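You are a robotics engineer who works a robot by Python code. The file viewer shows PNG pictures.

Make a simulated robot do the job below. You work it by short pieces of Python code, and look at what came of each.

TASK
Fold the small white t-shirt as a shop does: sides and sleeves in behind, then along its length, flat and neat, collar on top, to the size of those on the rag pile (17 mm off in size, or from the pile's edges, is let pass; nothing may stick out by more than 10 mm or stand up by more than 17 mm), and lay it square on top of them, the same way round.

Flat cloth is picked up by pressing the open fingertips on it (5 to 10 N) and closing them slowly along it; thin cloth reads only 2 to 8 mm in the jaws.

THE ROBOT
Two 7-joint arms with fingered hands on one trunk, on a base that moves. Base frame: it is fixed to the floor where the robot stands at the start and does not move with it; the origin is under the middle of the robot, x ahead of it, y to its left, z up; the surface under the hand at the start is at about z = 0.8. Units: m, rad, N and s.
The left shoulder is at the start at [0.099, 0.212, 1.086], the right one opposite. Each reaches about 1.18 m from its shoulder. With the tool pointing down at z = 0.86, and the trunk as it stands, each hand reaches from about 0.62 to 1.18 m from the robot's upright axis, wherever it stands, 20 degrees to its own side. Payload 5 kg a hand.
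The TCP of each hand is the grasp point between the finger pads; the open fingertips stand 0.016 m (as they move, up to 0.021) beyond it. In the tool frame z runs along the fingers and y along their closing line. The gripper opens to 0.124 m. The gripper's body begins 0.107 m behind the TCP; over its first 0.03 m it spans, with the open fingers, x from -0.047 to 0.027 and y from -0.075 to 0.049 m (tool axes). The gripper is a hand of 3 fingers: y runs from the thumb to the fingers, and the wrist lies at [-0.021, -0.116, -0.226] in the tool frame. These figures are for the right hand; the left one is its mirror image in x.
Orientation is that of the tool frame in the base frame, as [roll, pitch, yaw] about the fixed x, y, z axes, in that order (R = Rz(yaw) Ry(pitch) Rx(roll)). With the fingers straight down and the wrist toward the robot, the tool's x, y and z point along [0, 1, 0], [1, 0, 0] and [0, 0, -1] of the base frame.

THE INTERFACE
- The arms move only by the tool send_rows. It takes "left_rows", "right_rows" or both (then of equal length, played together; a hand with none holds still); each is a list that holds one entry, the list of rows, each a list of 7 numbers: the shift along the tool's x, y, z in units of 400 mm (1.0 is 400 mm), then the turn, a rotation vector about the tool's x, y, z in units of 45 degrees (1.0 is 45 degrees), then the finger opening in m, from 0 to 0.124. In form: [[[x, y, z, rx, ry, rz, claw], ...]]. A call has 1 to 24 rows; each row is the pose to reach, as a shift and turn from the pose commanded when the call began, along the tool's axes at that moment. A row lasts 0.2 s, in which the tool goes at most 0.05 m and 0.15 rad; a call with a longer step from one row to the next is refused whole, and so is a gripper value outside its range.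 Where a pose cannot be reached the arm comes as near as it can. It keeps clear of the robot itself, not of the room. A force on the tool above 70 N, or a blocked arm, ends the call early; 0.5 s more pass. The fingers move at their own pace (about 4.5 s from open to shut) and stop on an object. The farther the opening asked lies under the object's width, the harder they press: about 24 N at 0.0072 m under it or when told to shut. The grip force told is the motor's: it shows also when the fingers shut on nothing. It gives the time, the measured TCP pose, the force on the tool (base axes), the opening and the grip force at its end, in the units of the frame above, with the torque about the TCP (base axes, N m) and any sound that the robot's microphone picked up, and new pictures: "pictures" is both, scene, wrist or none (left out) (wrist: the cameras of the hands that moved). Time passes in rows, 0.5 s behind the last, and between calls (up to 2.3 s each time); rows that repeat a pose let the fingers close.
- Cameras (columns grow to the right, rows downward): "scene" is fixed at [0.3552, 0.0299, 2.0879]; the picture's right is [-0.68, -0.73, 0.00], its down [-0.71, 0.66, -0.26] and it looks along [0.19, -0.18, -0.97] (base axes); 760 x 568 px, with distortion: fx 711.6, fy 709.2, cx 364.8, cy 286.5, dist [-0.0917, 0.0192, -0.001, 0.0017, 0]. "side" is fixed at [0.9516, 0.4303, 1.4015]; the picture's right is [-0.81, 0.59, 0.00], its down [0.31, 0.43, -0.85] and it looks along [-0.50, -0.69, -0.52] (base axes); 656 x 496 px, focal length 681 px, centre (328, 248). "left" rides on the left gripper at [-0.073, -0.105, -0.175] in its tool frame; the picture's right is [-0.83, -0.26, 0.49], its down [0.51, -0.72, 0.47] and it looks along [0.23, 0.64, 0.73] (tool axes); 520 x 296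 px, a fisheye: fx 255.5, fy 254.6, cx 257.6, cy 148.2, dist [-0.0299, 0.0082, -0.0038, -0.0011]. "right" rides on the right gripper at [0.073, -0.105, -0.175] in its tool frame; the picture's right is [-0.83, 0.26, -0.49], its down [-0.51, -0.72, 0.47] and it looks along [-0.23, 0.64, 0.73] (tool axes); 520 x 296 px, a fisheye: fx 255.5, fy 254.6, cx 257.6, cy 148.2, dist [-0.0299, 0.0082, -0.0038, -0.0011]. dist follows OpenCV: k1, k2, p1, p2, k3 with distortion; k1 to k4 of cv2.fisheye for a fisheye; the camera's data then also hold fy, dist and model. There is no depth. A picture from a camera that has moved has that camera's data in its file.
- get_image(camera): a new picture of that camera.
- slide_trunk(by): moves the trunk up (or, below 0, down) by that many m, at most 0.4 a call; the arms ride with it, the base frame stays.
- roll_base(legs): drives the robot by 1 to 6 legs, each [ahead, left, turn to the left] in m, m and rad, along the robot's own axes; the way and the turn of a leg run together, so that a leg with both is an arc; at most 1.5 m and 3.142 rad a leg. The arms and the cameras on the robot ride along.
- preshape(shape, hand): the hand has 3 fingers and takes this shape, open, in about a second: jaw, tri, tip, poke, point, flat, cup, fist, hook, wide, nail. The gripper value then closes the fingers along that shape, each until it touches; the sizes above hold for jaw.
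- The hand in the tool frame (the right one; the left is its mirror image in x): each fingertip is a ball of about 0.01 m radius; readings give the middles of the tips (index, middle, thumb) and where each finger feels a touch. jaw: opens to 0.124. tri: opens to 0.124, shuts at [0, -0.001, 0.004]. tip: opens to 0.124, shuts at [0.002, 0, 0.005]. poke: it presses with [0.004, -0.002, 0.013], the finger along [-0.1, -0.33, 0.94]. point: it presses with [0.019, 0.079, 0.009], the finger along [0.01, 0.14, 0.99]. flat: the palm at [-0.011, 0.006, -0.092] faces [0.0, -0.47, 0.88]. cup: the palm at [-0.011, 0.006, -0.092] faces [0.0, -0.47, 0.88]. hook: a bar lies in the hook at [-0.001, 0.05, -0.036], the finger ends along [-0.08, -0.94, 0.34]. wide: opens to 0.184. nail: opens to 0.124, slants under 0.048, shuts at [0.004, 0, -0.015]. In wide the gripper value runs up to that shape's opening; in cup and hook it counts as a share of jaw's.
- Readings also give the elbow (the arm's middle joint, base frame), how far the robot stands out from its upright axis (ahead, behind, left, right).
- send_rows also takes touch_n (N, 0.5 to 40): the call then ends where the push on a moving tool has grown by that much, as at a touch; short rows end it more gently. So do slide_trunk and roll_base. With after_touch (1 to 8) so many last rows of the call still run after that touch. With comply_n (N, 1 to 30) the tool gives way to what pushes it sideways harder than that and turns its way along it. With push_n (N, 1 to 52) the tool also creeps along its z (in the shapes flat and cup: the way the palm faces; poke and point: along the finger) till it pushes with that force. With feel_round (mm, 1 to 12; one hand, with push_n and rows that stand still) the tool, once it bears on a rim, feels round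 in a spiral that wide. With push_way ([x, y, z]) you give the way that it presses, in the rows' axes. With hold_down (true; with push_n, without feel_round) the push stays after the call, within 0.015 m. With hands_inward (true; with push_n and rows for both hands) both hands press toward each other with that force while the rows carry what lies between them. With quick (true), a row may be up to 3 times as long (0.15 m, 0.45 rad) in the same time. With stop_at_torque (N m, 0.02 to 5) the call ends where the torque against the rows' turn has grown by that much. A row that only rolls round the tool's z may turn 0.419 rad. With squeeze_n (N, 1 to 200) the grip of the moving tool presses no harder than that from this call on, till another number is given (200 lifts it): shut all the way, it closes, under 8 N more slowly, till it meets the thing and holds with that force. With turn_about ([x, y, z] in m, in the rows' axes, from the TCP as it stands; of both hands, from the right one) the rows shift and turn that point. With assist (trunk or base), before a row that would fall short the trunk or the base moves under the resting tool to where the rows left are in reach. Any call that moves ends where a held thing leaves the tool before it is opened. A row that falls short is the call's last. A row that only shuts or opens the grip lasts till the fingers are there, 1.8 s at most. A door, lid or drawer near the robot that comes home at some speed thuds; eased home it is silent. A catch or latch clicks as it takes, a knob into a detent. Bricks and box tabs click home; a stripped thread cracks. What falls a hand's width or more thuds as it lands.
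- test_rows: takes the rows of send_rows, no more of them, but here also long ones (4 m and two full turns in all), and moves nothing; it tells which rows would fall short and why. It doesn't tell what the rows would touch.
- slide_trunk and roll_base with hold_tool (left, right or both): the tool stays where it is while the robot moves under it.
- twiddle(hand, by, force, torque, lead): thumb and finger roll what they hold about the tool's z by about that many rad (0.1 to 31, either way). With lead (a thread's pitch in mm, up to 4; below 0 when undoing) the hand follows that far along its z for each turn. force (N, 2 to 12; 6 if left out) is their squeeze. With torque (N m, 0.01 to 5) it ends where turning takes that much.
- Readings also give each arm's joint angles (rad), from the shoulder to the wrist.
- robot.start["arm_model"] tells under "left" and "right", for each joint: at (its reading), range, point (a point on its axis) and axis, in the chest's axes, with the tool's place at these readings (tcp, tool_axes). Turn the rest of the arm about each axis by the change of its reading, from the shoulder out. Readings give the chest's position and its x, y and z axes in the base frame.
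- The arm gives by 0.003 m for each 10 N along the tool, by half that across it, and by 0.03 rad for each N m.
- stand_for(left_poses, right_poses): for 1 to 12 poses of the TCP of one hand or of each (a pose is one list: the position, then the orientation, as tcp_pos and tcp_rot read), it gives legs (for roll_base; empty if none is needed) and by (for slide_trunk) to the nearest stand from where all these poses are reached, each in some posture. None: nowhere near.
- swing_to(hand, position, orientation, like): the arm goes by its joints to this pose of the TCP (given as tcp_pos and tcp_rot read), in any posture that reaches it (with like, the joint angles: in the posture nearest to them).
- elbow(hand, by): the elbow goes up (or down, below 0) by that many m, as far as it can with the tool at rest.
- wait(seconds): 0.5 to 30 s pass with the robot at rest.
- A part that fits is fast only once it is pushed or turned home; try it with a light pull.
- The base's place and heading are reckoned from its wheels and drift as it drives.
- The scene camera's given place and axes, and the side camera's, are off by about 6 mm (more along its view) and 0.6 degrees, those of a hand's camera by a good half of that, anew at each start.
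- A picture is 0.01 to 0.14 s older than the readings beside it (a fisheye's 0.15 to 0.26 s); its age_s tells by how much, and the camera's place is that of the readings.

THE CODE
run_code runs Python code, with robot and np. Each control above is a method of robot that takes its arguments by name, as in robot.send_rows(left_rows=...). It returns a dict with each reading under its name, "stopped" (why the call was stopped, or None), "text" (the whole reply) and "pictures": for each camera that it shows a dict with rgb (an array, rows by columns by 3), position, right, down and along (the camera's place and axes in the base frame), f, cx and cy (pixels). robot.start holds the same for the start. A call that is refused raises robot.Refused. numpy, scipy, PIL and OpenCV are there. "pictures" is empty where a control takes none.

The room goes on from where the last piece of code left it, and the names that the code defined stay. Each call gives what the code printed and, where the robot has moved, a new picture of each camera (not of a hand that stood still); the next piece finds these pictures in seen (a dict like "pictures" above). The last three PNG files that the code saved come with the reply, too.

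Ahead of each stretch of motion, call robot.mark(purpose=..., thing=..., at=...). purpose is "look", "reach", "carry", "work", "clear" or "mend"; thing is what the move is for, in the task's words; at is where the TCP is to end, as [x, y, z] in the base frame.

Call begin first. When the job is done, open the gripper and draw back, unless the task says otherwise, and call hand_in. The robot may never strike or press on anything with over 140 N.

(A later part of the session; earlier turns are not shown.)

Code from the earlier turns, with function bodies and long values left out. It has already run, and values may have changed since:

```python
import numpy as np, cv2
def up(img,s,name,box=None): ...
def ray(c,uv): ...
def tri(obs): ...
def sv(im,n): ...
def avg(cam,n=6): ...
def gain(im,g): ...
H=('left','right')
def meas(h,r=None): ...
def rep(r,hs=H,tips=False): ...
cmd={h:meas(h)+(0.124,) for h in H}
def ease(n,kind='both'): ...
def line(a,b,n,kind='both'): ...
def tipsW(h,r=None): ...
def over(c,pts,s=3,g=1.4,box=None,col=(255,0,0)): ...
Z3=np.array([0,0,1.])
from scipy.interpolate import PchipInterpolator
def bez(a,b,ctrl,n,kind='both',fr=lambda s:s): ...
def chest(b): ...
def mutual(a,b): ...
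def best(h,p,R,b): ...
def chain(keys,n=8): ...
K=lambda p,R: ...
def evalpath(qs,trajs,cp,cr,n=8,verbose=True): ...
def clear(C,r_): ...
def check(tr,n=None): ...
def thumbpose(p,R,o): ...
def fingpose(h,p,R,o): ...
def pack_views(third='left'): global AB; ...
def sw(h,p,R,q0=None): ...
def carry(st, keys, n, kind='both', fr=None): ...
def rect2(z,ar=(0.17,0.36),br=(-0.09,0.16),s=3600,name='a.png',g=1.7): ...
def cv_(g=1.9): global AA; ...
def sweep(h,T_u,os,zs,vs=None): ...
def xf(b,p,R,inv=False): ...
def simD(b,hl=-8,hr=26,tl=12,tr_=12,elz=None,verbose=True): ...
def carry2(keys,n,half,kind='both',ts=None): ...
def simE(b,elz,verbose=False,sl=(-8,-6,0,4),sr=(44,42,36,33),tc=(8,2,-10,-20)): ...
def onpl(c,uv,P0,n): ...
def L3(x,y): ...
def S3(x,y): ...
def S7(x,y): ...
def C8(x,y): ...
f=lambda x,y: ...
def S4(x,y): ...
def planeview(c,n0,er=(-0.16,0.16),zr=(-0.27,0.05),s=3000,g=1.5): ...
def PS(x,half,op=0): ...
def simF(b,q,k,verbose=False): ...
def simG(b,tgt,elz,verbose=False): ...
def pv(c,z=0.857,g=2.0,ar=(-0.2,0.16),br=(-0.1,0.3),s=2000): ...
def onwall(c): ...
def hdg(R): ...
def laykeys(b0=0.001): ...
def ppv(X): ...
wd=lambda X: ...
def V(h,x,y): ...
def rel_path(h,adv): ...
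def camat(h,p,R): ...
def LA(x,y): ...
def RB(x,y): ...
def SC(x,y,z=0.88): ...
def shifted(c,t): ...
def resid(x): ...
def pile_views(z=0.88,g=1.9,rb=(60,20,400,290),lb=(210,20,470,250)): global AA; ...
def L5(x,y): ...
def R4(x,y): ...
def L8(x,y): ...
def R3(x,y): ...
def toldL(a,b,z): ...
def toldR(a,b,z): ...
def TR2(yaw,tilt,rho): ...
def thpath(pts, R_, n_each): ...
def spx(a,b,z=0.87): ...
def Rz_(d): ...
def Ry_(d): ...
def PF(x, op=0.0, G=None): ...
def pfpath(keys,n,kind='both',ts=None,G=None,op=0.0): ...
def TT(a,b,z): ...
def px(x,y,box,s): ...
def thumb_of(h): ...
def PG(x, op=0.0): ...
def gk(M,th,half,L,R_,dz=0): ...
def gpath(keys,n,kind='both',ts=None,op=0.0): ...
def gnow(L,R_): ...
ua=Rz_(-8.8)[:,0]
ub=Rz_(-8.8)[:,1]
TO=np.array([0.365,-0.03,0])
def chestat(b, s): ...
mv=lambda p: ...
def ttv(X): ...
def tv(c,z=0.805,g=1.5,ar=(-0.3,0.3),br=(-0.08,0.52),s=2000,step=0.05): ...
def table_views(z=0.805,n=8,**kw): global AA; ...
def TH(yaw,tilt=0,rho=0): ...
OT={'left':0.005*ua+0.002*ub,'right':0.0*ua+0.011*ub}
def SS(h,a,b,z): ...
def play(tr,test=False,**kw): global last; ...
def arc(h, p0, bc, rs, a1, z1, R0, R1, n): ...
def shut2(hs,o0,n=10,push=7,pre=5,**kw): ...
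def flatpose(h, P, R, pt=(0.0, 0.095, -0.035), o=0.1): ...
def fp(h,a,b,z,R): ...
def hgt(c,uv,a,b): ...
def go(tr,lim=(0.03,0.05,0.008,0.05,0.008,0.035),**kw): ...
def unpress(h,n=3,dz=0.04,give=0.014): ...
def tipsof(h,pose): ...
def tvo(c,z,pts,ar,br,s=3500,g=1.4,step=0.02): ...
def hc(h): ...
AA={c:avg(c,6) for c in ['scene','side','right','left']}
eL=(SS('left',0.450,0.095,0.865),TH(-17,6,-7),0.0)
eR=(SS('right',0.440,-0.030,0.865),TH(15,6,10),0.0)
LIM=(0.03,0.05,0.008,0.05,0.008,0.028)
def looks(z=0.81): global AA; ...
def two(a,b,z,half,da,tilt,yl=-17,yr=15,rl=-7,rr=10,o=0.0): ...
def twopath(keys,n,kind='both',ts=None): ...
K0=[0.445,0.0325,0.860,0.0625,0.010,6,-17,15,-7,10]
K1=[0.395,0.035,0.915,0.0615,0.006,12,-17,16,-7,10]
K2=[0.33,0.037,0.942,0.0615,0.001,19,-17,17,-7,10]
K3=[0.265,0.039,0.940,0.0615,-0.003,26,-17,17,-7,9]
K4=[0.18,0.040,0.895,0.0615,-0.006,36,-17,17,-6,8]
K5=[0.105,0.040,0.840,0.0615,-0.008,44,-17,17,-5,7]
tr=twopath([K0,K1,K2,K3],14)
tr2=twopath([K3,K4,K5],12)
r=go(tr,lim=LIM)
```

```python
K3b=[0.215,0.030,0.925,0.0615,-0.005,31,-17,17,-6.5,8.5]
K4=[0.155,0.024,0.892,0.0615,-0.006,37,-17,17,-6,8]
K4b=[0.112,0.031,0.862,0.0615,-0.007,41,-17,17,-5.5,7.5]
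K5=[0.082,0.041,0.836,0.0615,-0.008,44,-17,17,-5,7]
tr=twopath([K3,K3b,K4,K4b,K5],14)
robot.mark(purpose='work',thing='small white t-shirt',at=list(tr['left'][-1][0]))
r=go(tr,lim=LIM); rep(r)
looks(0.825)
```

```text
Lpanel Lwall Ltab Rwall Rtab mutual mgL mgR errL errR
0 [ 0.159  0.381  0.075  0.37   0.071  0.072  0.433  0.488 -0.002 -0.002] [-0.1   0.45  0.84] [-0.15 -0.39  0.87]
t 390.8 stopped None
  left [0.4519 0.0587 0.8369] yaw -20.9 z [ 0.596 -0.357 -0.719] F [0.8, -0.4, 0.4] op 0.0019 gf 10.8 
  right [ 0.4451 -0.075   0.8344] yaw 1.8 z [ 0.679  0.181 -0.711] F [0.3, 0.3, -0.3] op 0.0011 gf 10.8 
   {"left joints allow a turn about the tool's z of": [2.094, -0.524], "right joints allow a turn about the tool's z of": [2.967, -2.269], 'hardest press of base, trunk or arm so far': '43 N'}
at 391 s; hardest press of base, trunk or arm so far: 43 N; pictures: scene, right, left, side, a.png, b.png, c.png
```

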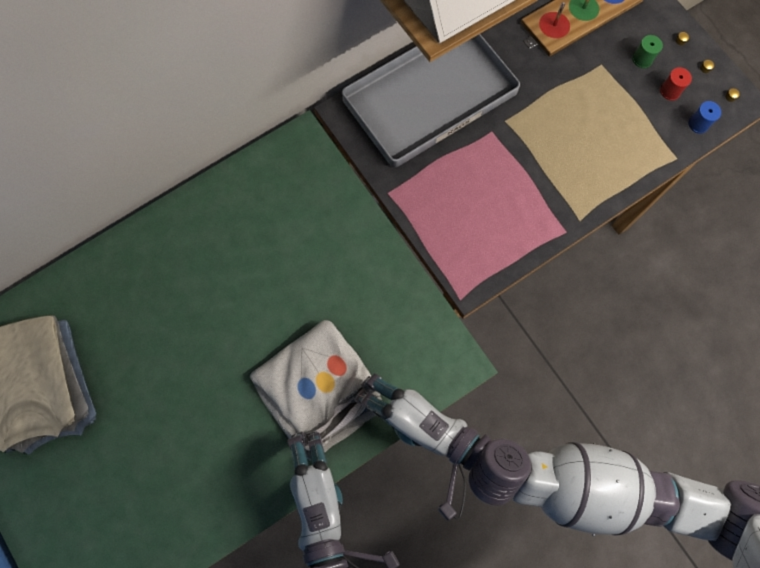

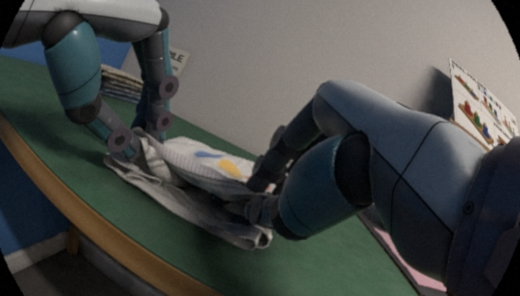

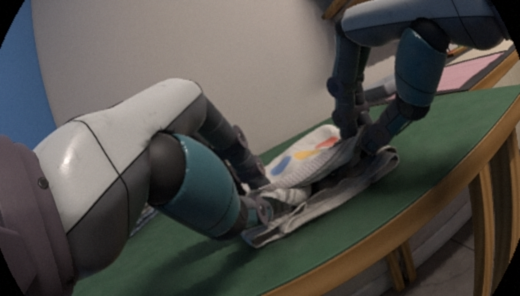

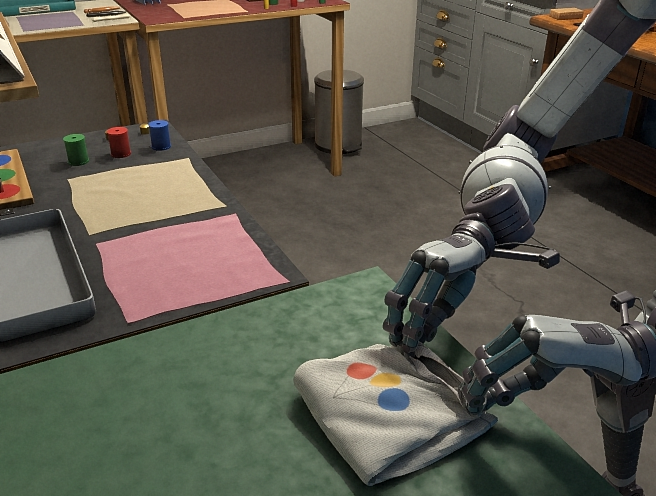

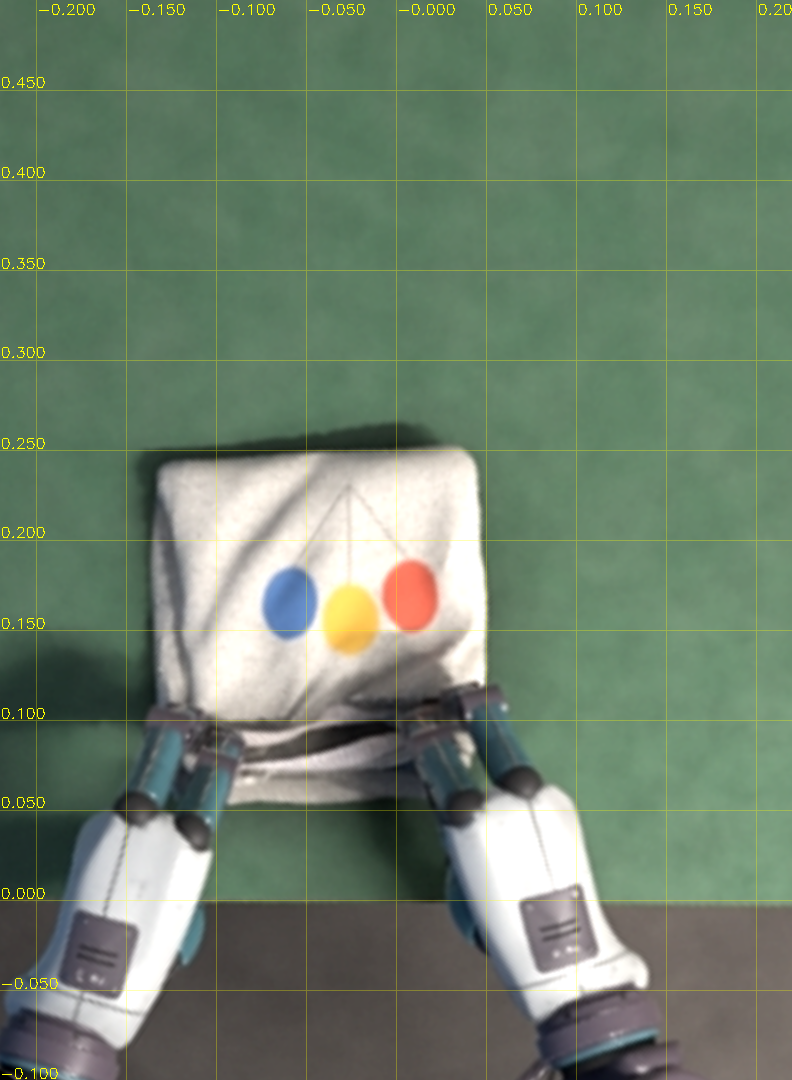

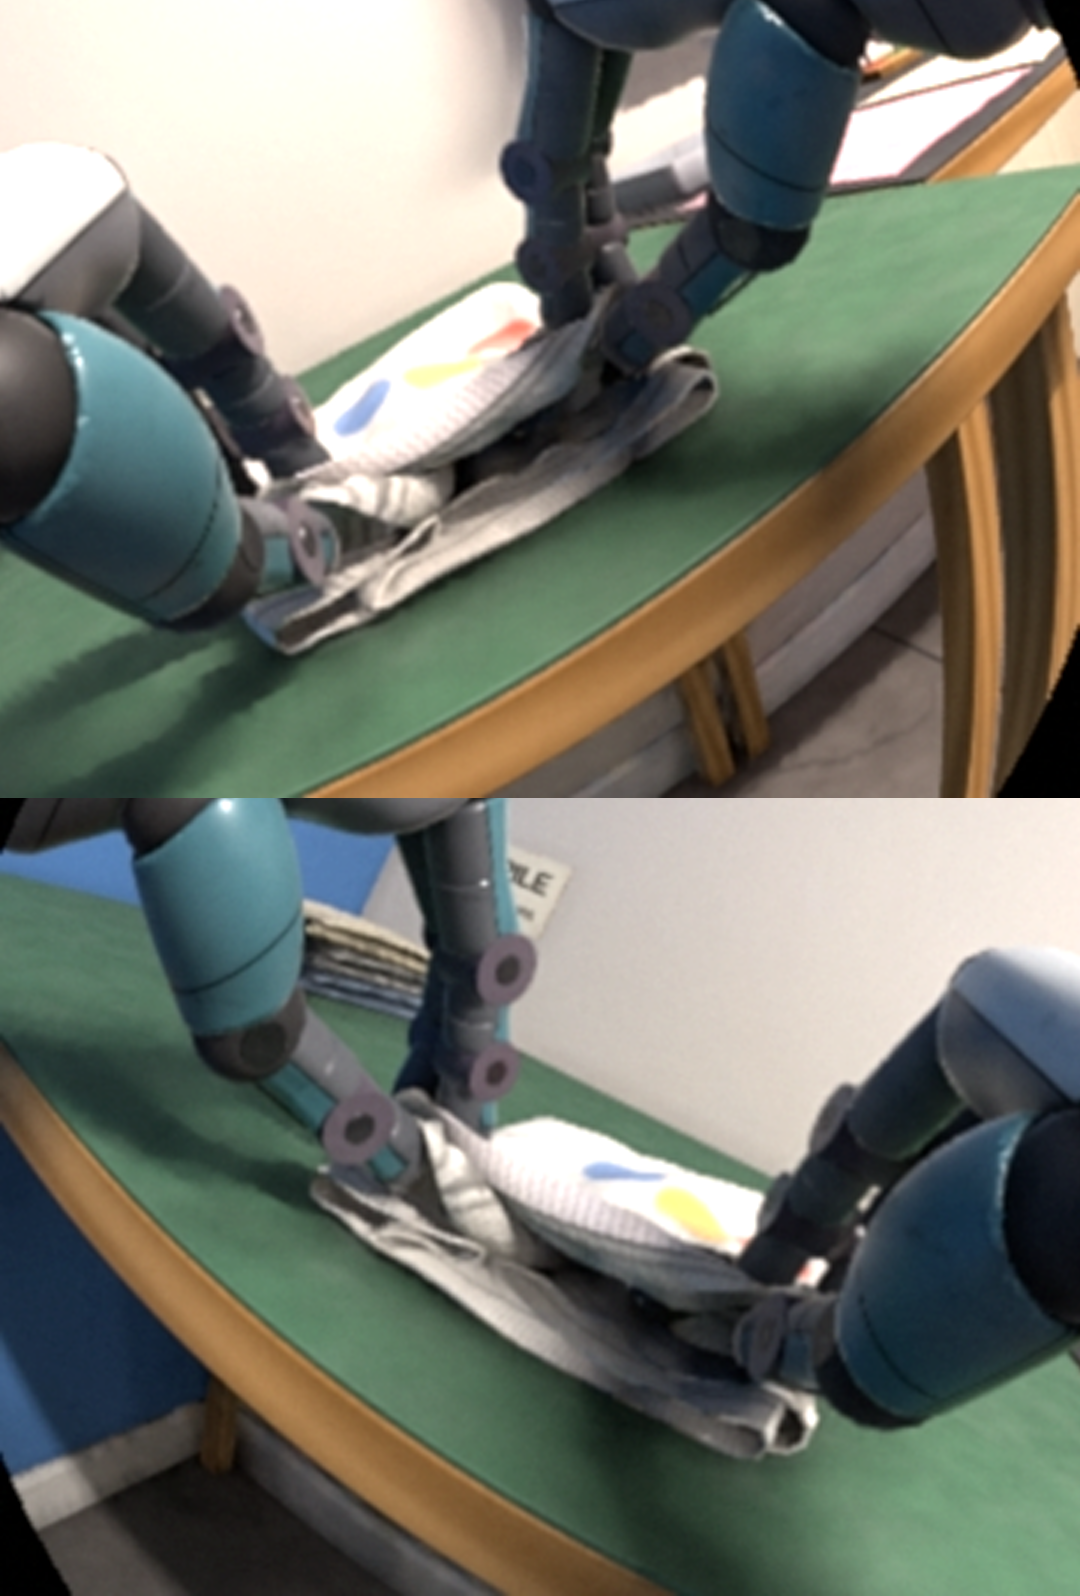

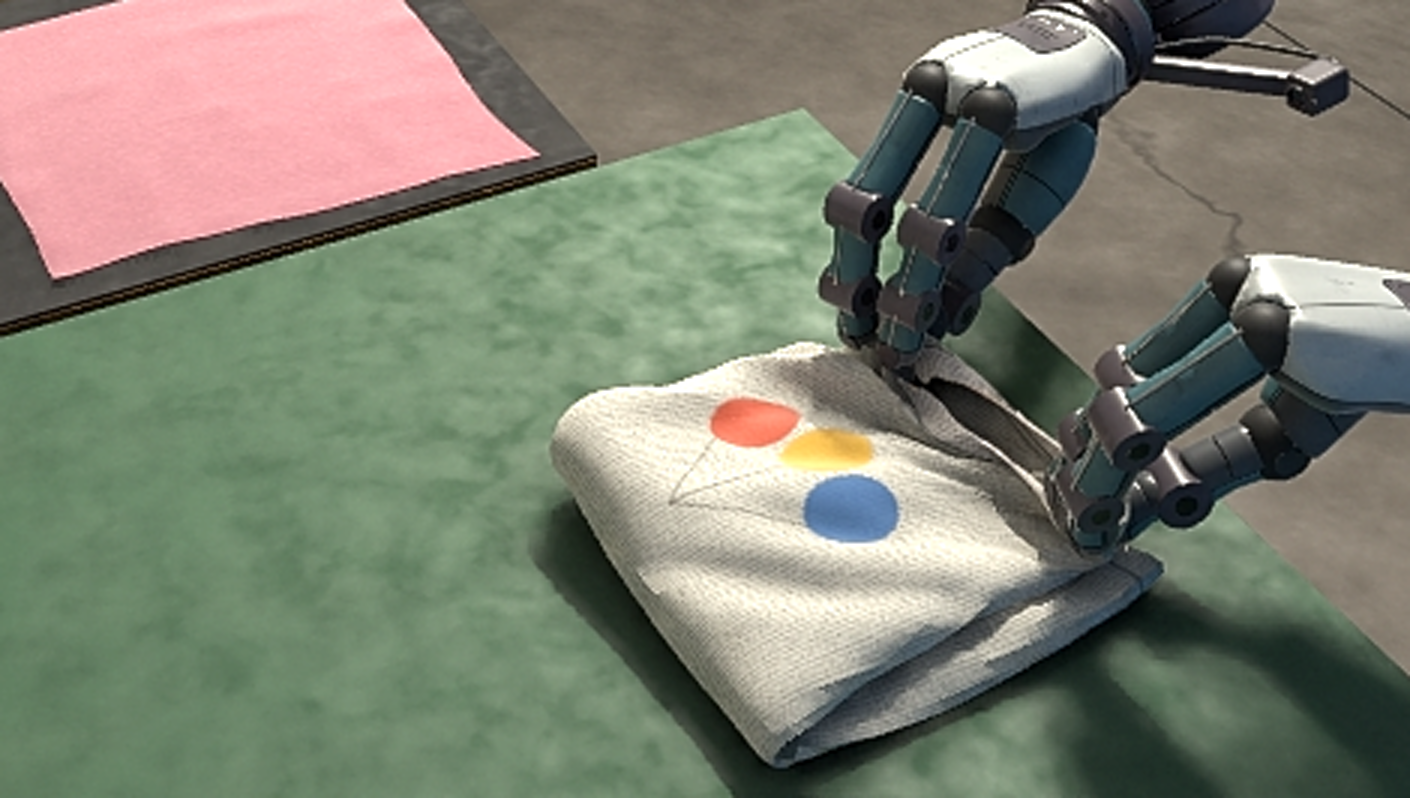

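```python
cD=AA['side']
def ona(c,uv,a):
    d=ray(c,uv); t=(a-(c['position']-TO)@ua)/(d@ua); return ttv(c['position']+t*d)
for nm,uv in [('red',(261.7,390.7)),('blue',(288.3,426)),('yellow',(284,401)),('Rpinch',(281,334))]:
    print(nm,[ona(cD,uv,a) for a in (0.285,0.30,0.315)])
up(gain(cD['rgb'],1.4),8,'a.png',(360,315,510,440))
sv(np.vstack([over(AA['left'],[],s=7,g=1.5,box=(225,110,410,260))]),'b.png')
sv(np.vstack([over(AA['right'],[],s=7,g=1.5,box=(95,110,285,260))]),'c.png')
```

```text
red [array([ 0.285 , -0.0852,  0.7731]), array([ 0.3   , -0.0431,  0.8151]), array([ 0.315 , -0.001 ,  0.8571])]
blue [array([0.285 , 0.0008, 0.7883]), array([0.3   , 0.0372, 0.8294]), array([0.315 , 0.0736, 0.8704])]
yellow [array([ 0.285 , -0.0092,  0.8207]), array([0.3   , 0.0278, 0.8595]), array([0.315 , 0.0649, 0.8984])]
Rpinch [array([ 0.285 , -0.0089,  0.9225]), array([0.3   , 0.0281, 0.9545]), array([0.315 , 0.0651, 0.9866])]
at 391 s; hardest press of base, trunk or arm so far: 43 N; pictures: a.png, b.png, c.png
```

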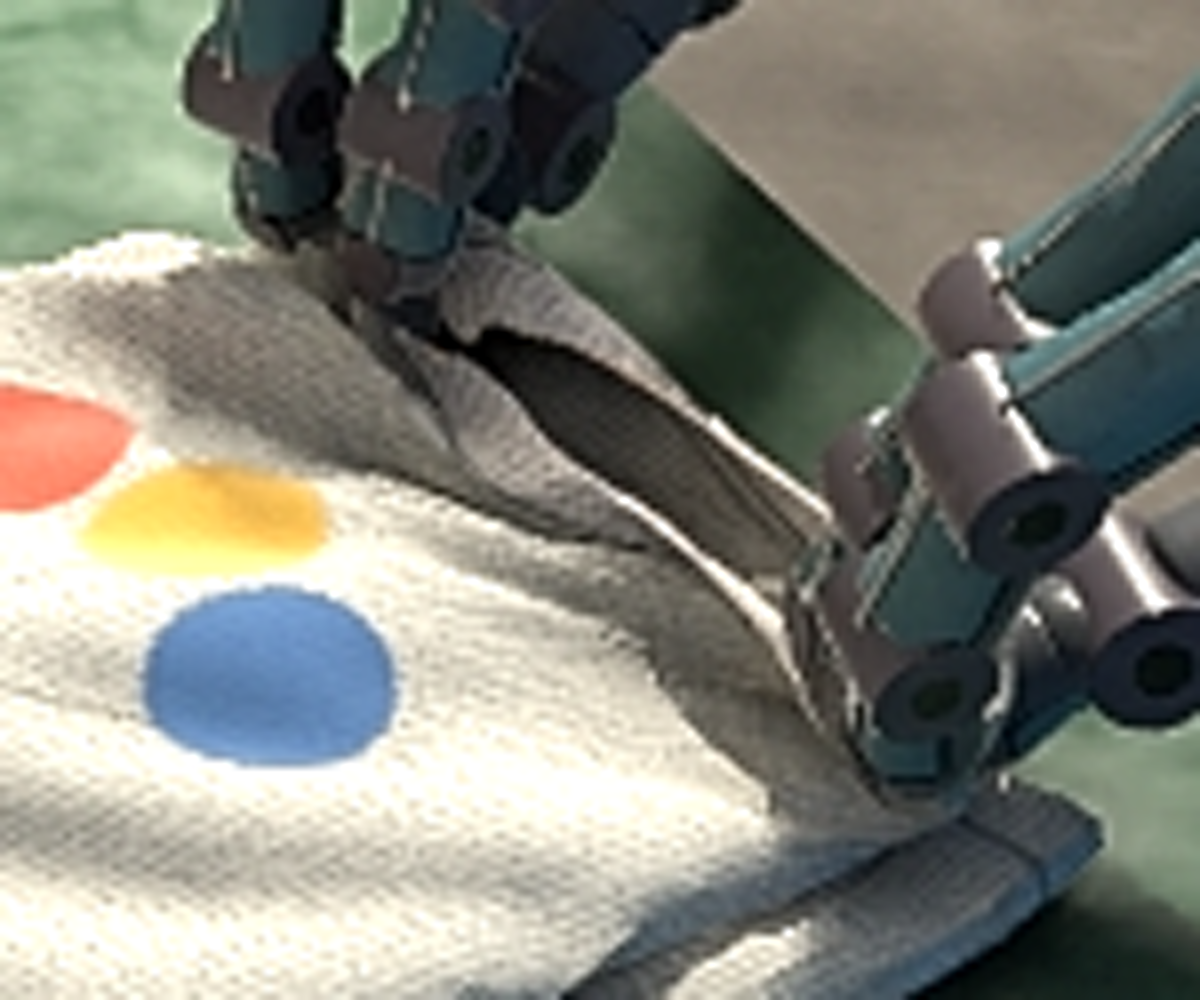

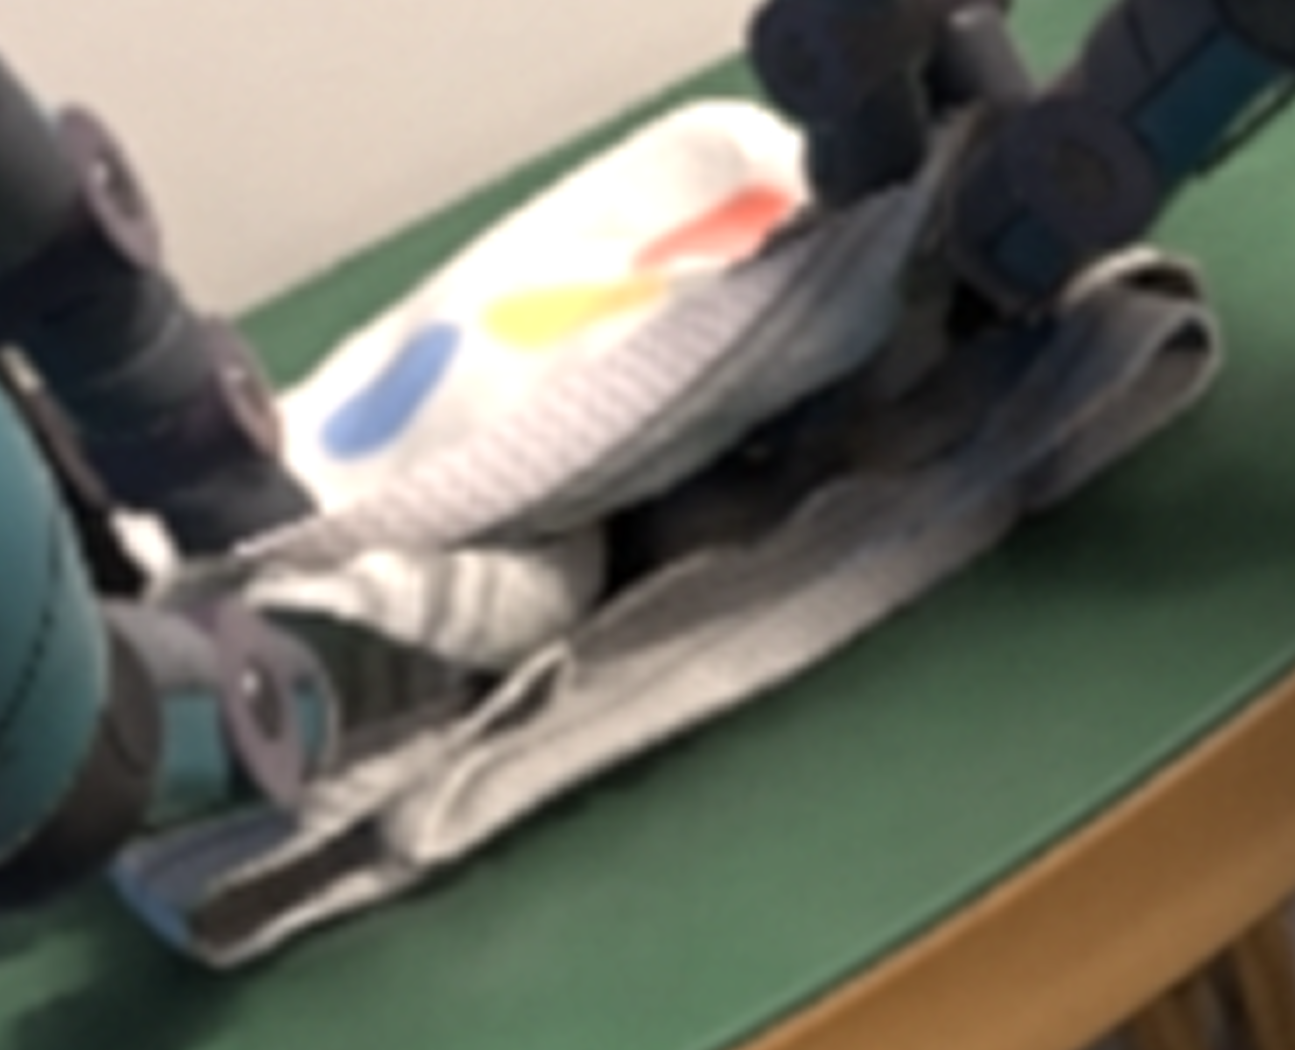

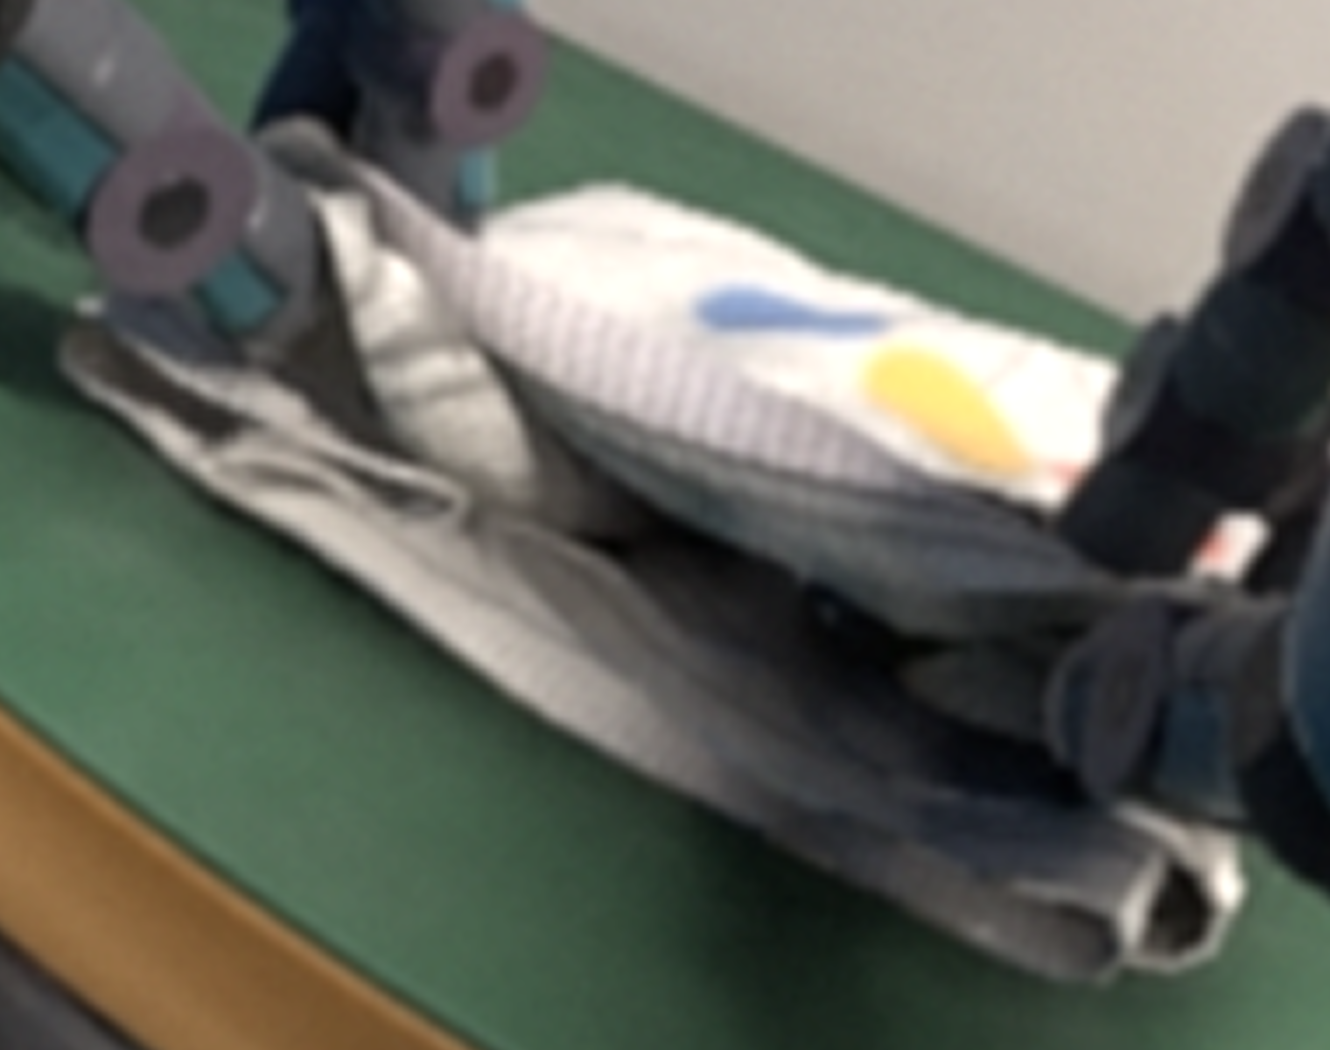

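```python
K6=[0.079,0.046,0.835,0.0630,-0.008,44,-17,17,-5,7]
tr=twopath([K5,K6],2,'lin')
ori={'left':(-17,-5),'right':(17,7)}
for h in H:
    p,R,_=tr[h][-1]; th0=p+R@np.array([0,-0.0095,0.003]); y,rh=ori[h]
    t=[thumbpose(th0,R,x) for x in (0.006,0.012,0.018,0.018)]
    for da,dz,tl,oo in [(0.008,0,42,0.018),(0.019,-0.001,38,0.018),(0.031,-0.004,33,0.018),(0.044,-0.008,28,0.018),(0.057,-0.011,24,0.018),(0.070,-0.012,22,0.018),(0.083,-0.010,22,0.018),(0.096,-0.002,22,0.02),(0.107,0.014,22,0.024),(0.114,0.035,22,0.03),(0.117,0.055,22,0.034)]:
        t.append(thumbpose(th0-ua*da+Z3*dz,TH(y,tl,rh),oo))
    tr[h]+=t
    print(h,ttv(th0+OT[h]),[ttv(tipsof(h,x)[0]+OT[h])[[0,2]] for x in t[3::2]])
robot.mark(purpose='clear',thing='small white t-shirt',at=list(tr['left'][-1][0]))
r=go(tr,lim=LIM); rep(r)
def pk(z=0.83):
    global AA
    AA={c:avg(c,6) for c in ['scene','side','right','left']}
    sv(tv(AA['scene'],z,ar=(-0.19,0.11),br=(-0.06,0.30),s=3000,step=0.02,g=1.25),'a.png')
    sv(np.vstack([over(AA['left'],[],s=4,g=1.5,box=(220,50,520,230)),over(AA['right'],[],s=4,g=1.5,box=(0,50,300,230))]),'b.png')
    up(gain(AA['side']['rgb'],1.3),5,'c.png',(280,320,540,496))
pk()
```

```text
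left [0.0702 0.1097 0.8263] [array([0.0952, 0.8514]), array([0.0784, 0.8474]), array([0.0564, 0.8347]), array([0.0317, 0.8271]), array([0.0075, 0.8379]), array([-0.0015,  0.8786])]
right [ 0.0781 -0.0174  0.8263] [array([0.1034, 0.8517]), array([0.0866, 0.8476]), array([0.0645, 0.835 ]), array([0.0398, 0.8274]), array([0.0156, 0.8382]), array([0.0066, 0.8789])]
   Lpanel Lwall Ltab Rwall Rtab mutual mgL mgR errL errR
0 [ 0.102  0.569  0.075  0.554  0.071  0.059  0.102  0.17  -0.001 -0.002] [-0.06  0.51  0.89] [-0.09 -0.46  0.92]
t 395.1 stopped None
  left [0.3515 0.0758 0.8953] yaw -23.8 z [ 0.301 -0.238 -0.924] F [0.2, 0.4, 0.1] op 0.0327 gf 0.1 
  right [ 0.3454 -0.0509  0.8914] yaw 5.4 z [ 0.357  0.164 -0.919] F [0.1, -0.5, -0.6] op 0.0308 gf 0.2 
   {"left joints allow a turn about the tool's z of": [5.061, -1.571], "right joints allow a turn about the tool's z of": [1.571, -5.236], 'hardest press of base, trunk or arm so far': '43 N'}
at 395 s; hardest press of base, trunk or arm so far: 43 N; pictures: scene, right, left, side, a.png, b.png, c.png
```

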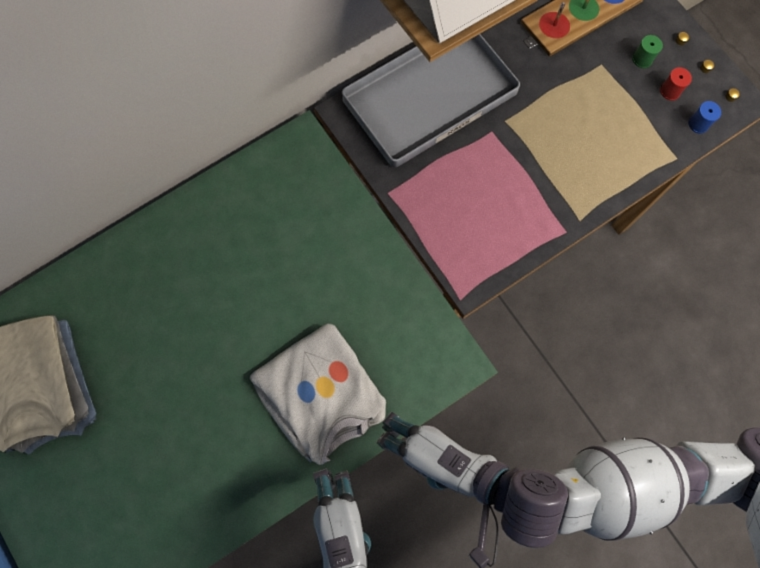

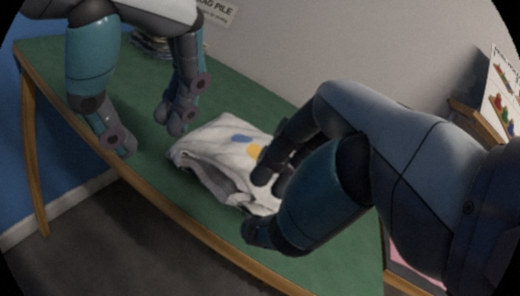

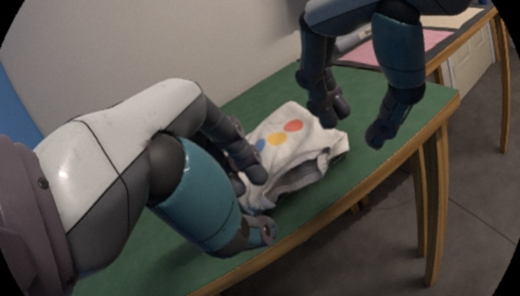

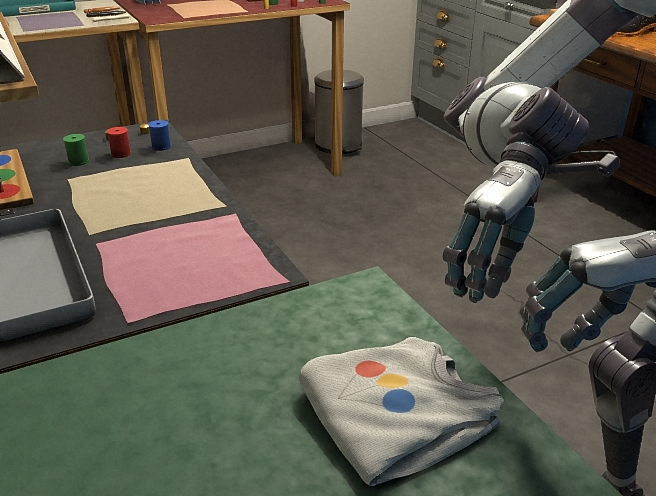

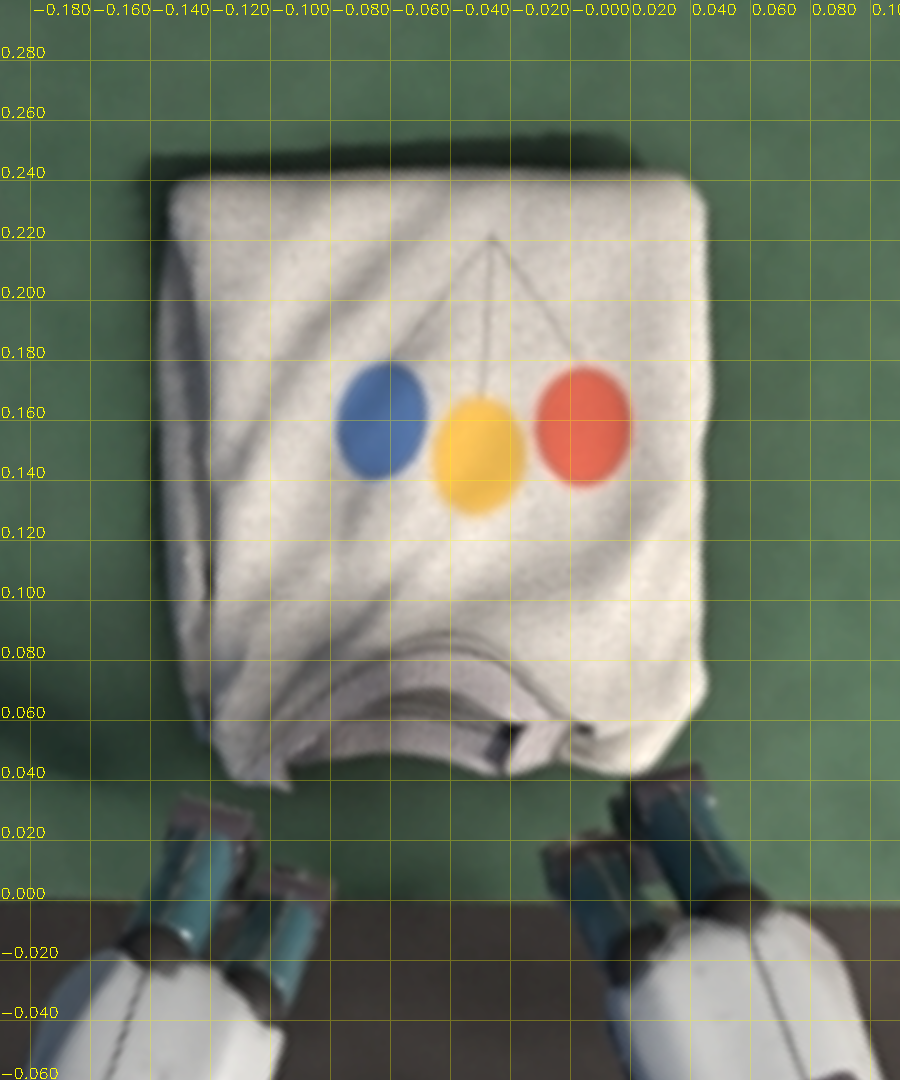

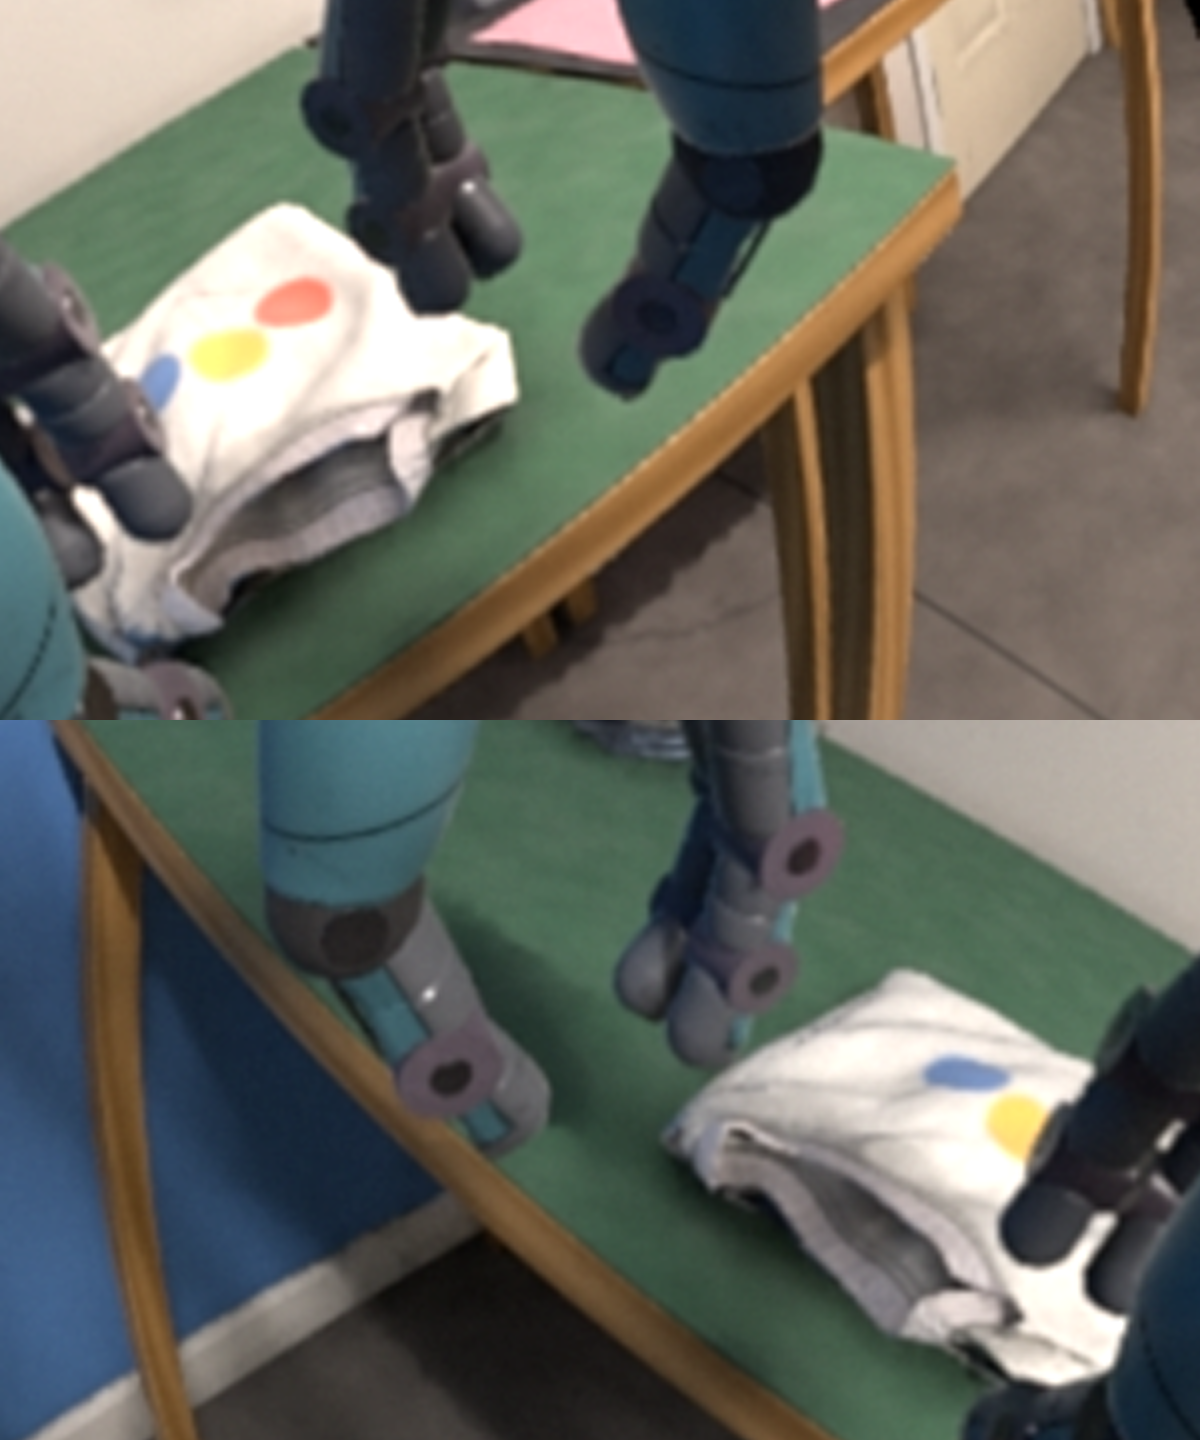

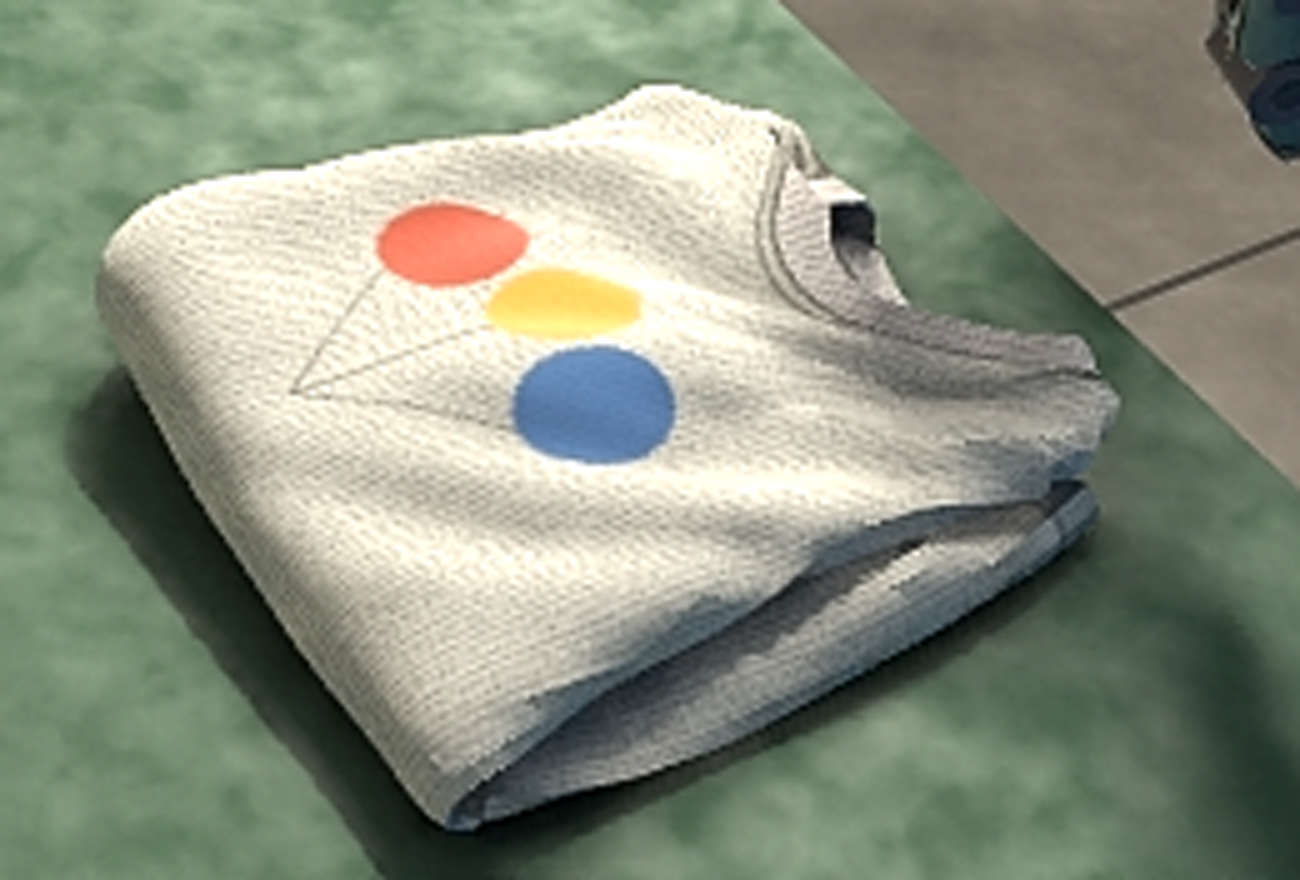

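```python
for h in H: cmd[h]=(meas(h)[0],cmd[h][1],cmd[h][2])
cD=AA['side']; cS_=AA['scene']
# heights of the print from scene + side
def cen(c,col,box):
    im=c['rgb'][box[1]:box[3],box[0]:box[2]].astype(float); r,g,b=im[...,0],im[...,1],im[...,2]
    m={'red':(r>1.5*g)&(r>1.5*b)&(r>90),'yellow':(r>1.6*b)&(g>1.3*b)&(r>110)&(g>0.62*r),'blue':(b>1.35*r)&(b>1.1*g)&(b>70)}[col]
    n,lab,st,ce=cv2.connectedComponentsWithStats(m.astype(np.uint8)); i=1+np.argmax(st[1:,4]); return ce[i]+box[:2]
for col in ('red','yellow','blue'):
    u=cen(cS_,col,(280,340,370,420)); v=cen(cD,col,(340,350,430,425))
    X,res=tri([(cS_,u),(shifted(cD,-0.017*ua) if False else dict(cD,position=cD['position']-0.017*ua),v)]); print(col,ttv(X),res)
hx={}
for h,hd in (('right',84),('right',75),('left',-84),('left',-75)):
    sg=1 if h=='right' else -1
    R_=TH(hd,24,sg*3); pose_=fp(h,0.225,0.125 if h=='right' else -0.035,0.812,R_)
    hov=(pose_[0]+Z3*0.14,R_,0.124)
    oth='left' if h=='right' else 'right'
    away=(SS(oth,-0.03,0.045+sg*0.2,0.93),cmd[oth][1],0.05)
    tr={h:line(cmd[h],hov,14)+line(hov,pose_,6),oth:line(cmd[oth],away,14)+[away]*6}
    print(h,hd); check(tr,10)
```

```text
red [ 0.1563 -0.0032  0.8316] [array([-0.1,  0.9]), array([-1.2, -0.3])]
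yellow [0.1458 0.0321 0.8363] [array([-0.1,  1. ]), array([-1.3, -0.4])]
blue [0.1572 0.0642 0.8364] [array([-0.2,  1.3]), array([-1.8, -0.5])]
right 84
   Lpanel Lwall Ltab Rwall Rtab mutual mgL mgR errL errR
0 [ 0.004  0.658  0.191  0.472  0.149  0.075  0.077  0.199 -0.001 -0.001] [-0.08  0.62  0.97] [ 0.08 -0.49  1.07]
1 [-0.022  0.663  0.218  0.379  0.006  0.249  0.082  0.776 -0.001 -0.001] [-0.09  0.65  1.  ] [ 0.14 -0.36  1.01]
right 75
   Lpanel Lwall Ltab Rwall Rtab mutual mgL mgR errL errR
0 [ 0.004  0.658  0.191  0.485  0.149  0.073  0.077  0.196 -0.001 -0.002] [-0.08  0.62  0.97] [ 0.07 -0.5   1.08]
1 [-0.022  0.663  0.218  0.426  0.006  0.239  0.082  0.863 -0.001 -0.001] [-0.09  0.65  1.  ] [ 0.11 -0.4   1.  ]
left -84
   Lpanel Lwall Ltab Rwall Rtab mutual mgL mgR errL errR
0 [ 0.034  0.481  0.137  0.643  0.181  0.073  0.128  0.087 -0.002 -0.   ] [0.17 0.5  1.  ] [-0.16 -0.55  1.01]
1 [ 0.098  0.388  0.006  0.653  0.214  0.241  0.822  0.075 -0.001 -0.   ] [0.22 0.38 0.97] [-0.18 -0.57  1.04]
left -75
   Lpanel Lwall Ltab Rwall Rtab mutual mgL mgR errL errR
0 [ 0.039  0.492  0.144  0.643  0.181  0.071  0.125  0.087 -0.002 -0.   ] [0.15 0.52 1.  ] [-0.16 -0.55  1.01]
1 [ 0.079  0.435  0.006  0.653  0.214  0.231  0.854  0.075 -0.001 -0.   ] [0.19 0.42 0.95] [-0.18 -0.57  1.04]
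at 395 s; hardest press of base, trunk or arm so far: 43 N; pictures: none, as the robot has not moved
```

```python
RX=TH(85,24.5,3)
p2a=fp('right',0.148,0.122,0.853,RX); p2b=fp('right',0.148,0.134,0.818,RX)
hov=(p2a[0]+Z3*0.108-ub*0.01,RX,0.06)
awayL=(SS('left',0.09,0.225,0.90),TH(-8,22,-4),0.06)
print(ttv(hov[0]))
tr={'right':bez(cmd['right'],hov,[cmd['right'][0]+Z3*0.03+ua*0.08],12),'left':line(cmd['left'],awayL,12)}
robot.mark(purpose='reach',thing='small white t-shirt',at=list(p2b[0]))
r=go(tr,lim=LIM); rep(r)
last=robot.preshape(shape='flat',hand='right'); cmd['right']=(meas('right')[0],RX,0.124); print(last['right_elbow'],last['left_elbow'])
tr={'right':line(cmd['right'],p2a,6,'lin')+line(p2a,p2b,5,'out')}
robot.mark(purpose='work',thing='small white t-shirt',at=list(p2b[0]))
r=go(tr,lim=(0.03,0.05,0.008,0.05,0.0,0.03)); rep(r,['right'])
r=play({'right':[cmd['right']]*8},push_n=24); rep(r,['right'],True); print([ttv(x+OT['right']) for x in tipsW('right')], r['right_torque'])
```

```text
[ 0.1351 -0.0008  0.8847]
   Lpanel Lwall Ltab Rwall Rtab mutual mgL mgR errL errR
0 [ 0.067  0.545  0.171  0.451  0.153  0.075  0.108  0.192 -0.001 -0.002] [-0.    0.54  0.92] [ 0.09 -0.47  1.06]
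t 398.6 stopped None
  left [0.483  0.1769 0.8998] yaw -15.4 z [ 0.338 -0.173 -0.925] F [0.3, 0.5, 0.3] op 0.0591 gf 0.0 
  right [ 0.499  -0.0514  0.8856] yaw 75.0 z [ 0.056  0.412 -0.909] F [-0.1, -0.2, -0.2] op 0.0581 gf 0.0 
   {"left joints allow a turn about the tool's z of": [4.014, -2.269], "right joints allow a turn about the tool's z of": [0.524, -2.269], 'hardest press of base, trunk or arm so far': '43 N'}
[0.0939, -0.4691, 1.0589] [-0.0051, 0.54, 0.9168]
   Lpanel Lwall Ltab Rwall Rtab mutual mgL mgR errL errR
0 [ 0.069  0.545  0.172  0.45   0.01   0.179  0.324  0.862 -0.    -0.   ] [-0.01  0.54  0.92] [ 0.09 -0.41  0.99]
t 402.2 stopped None
  right [ 0.5018 -0.0307  0.7422] yaw 75.0 z [ 0.055  0.414 -0.908] F [-0.3, -0.7, 1.2] op 0.1191 gf 0.0 
   {"right joints allow a turn about the tool's z of": [0.524, -2.094], 'hardest press of base, trunk or arm so far': '43 N'}
t 404.3 stopped None
  right [ 0.5001 -0.0304  0.7335] yaw 74.6 z [ 0.052  0.424 -0.904] F [-0.5, 0.2, 24.2] op 0.1191 gf 0.0 [[0.0159, 0.1187, -0.0312], [-0.0147, 0.1308, -0.024], [0.0509, 0.0706, -0.0573]]
   {'left_mean force': [0.31, 0.57, 0.18], 'right_mean force': [-0.08, -0.2, 16.77], "right joints allow a turn about the tool's z of": [0.524, -2.094], 'hardest press of base, trunk or arm so far': '43 N'}
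[array([0.1306, 0.1262, 0.8128]), array([0.1622, 0.1375, 0.8097]), array([0.0911, 0.0749, 0.8181])] [0.25, 0.36, -0.05]
at 404 s; hardest press of base, trunk or arm so far: 43 N; pictures: scene, right, left, side
```

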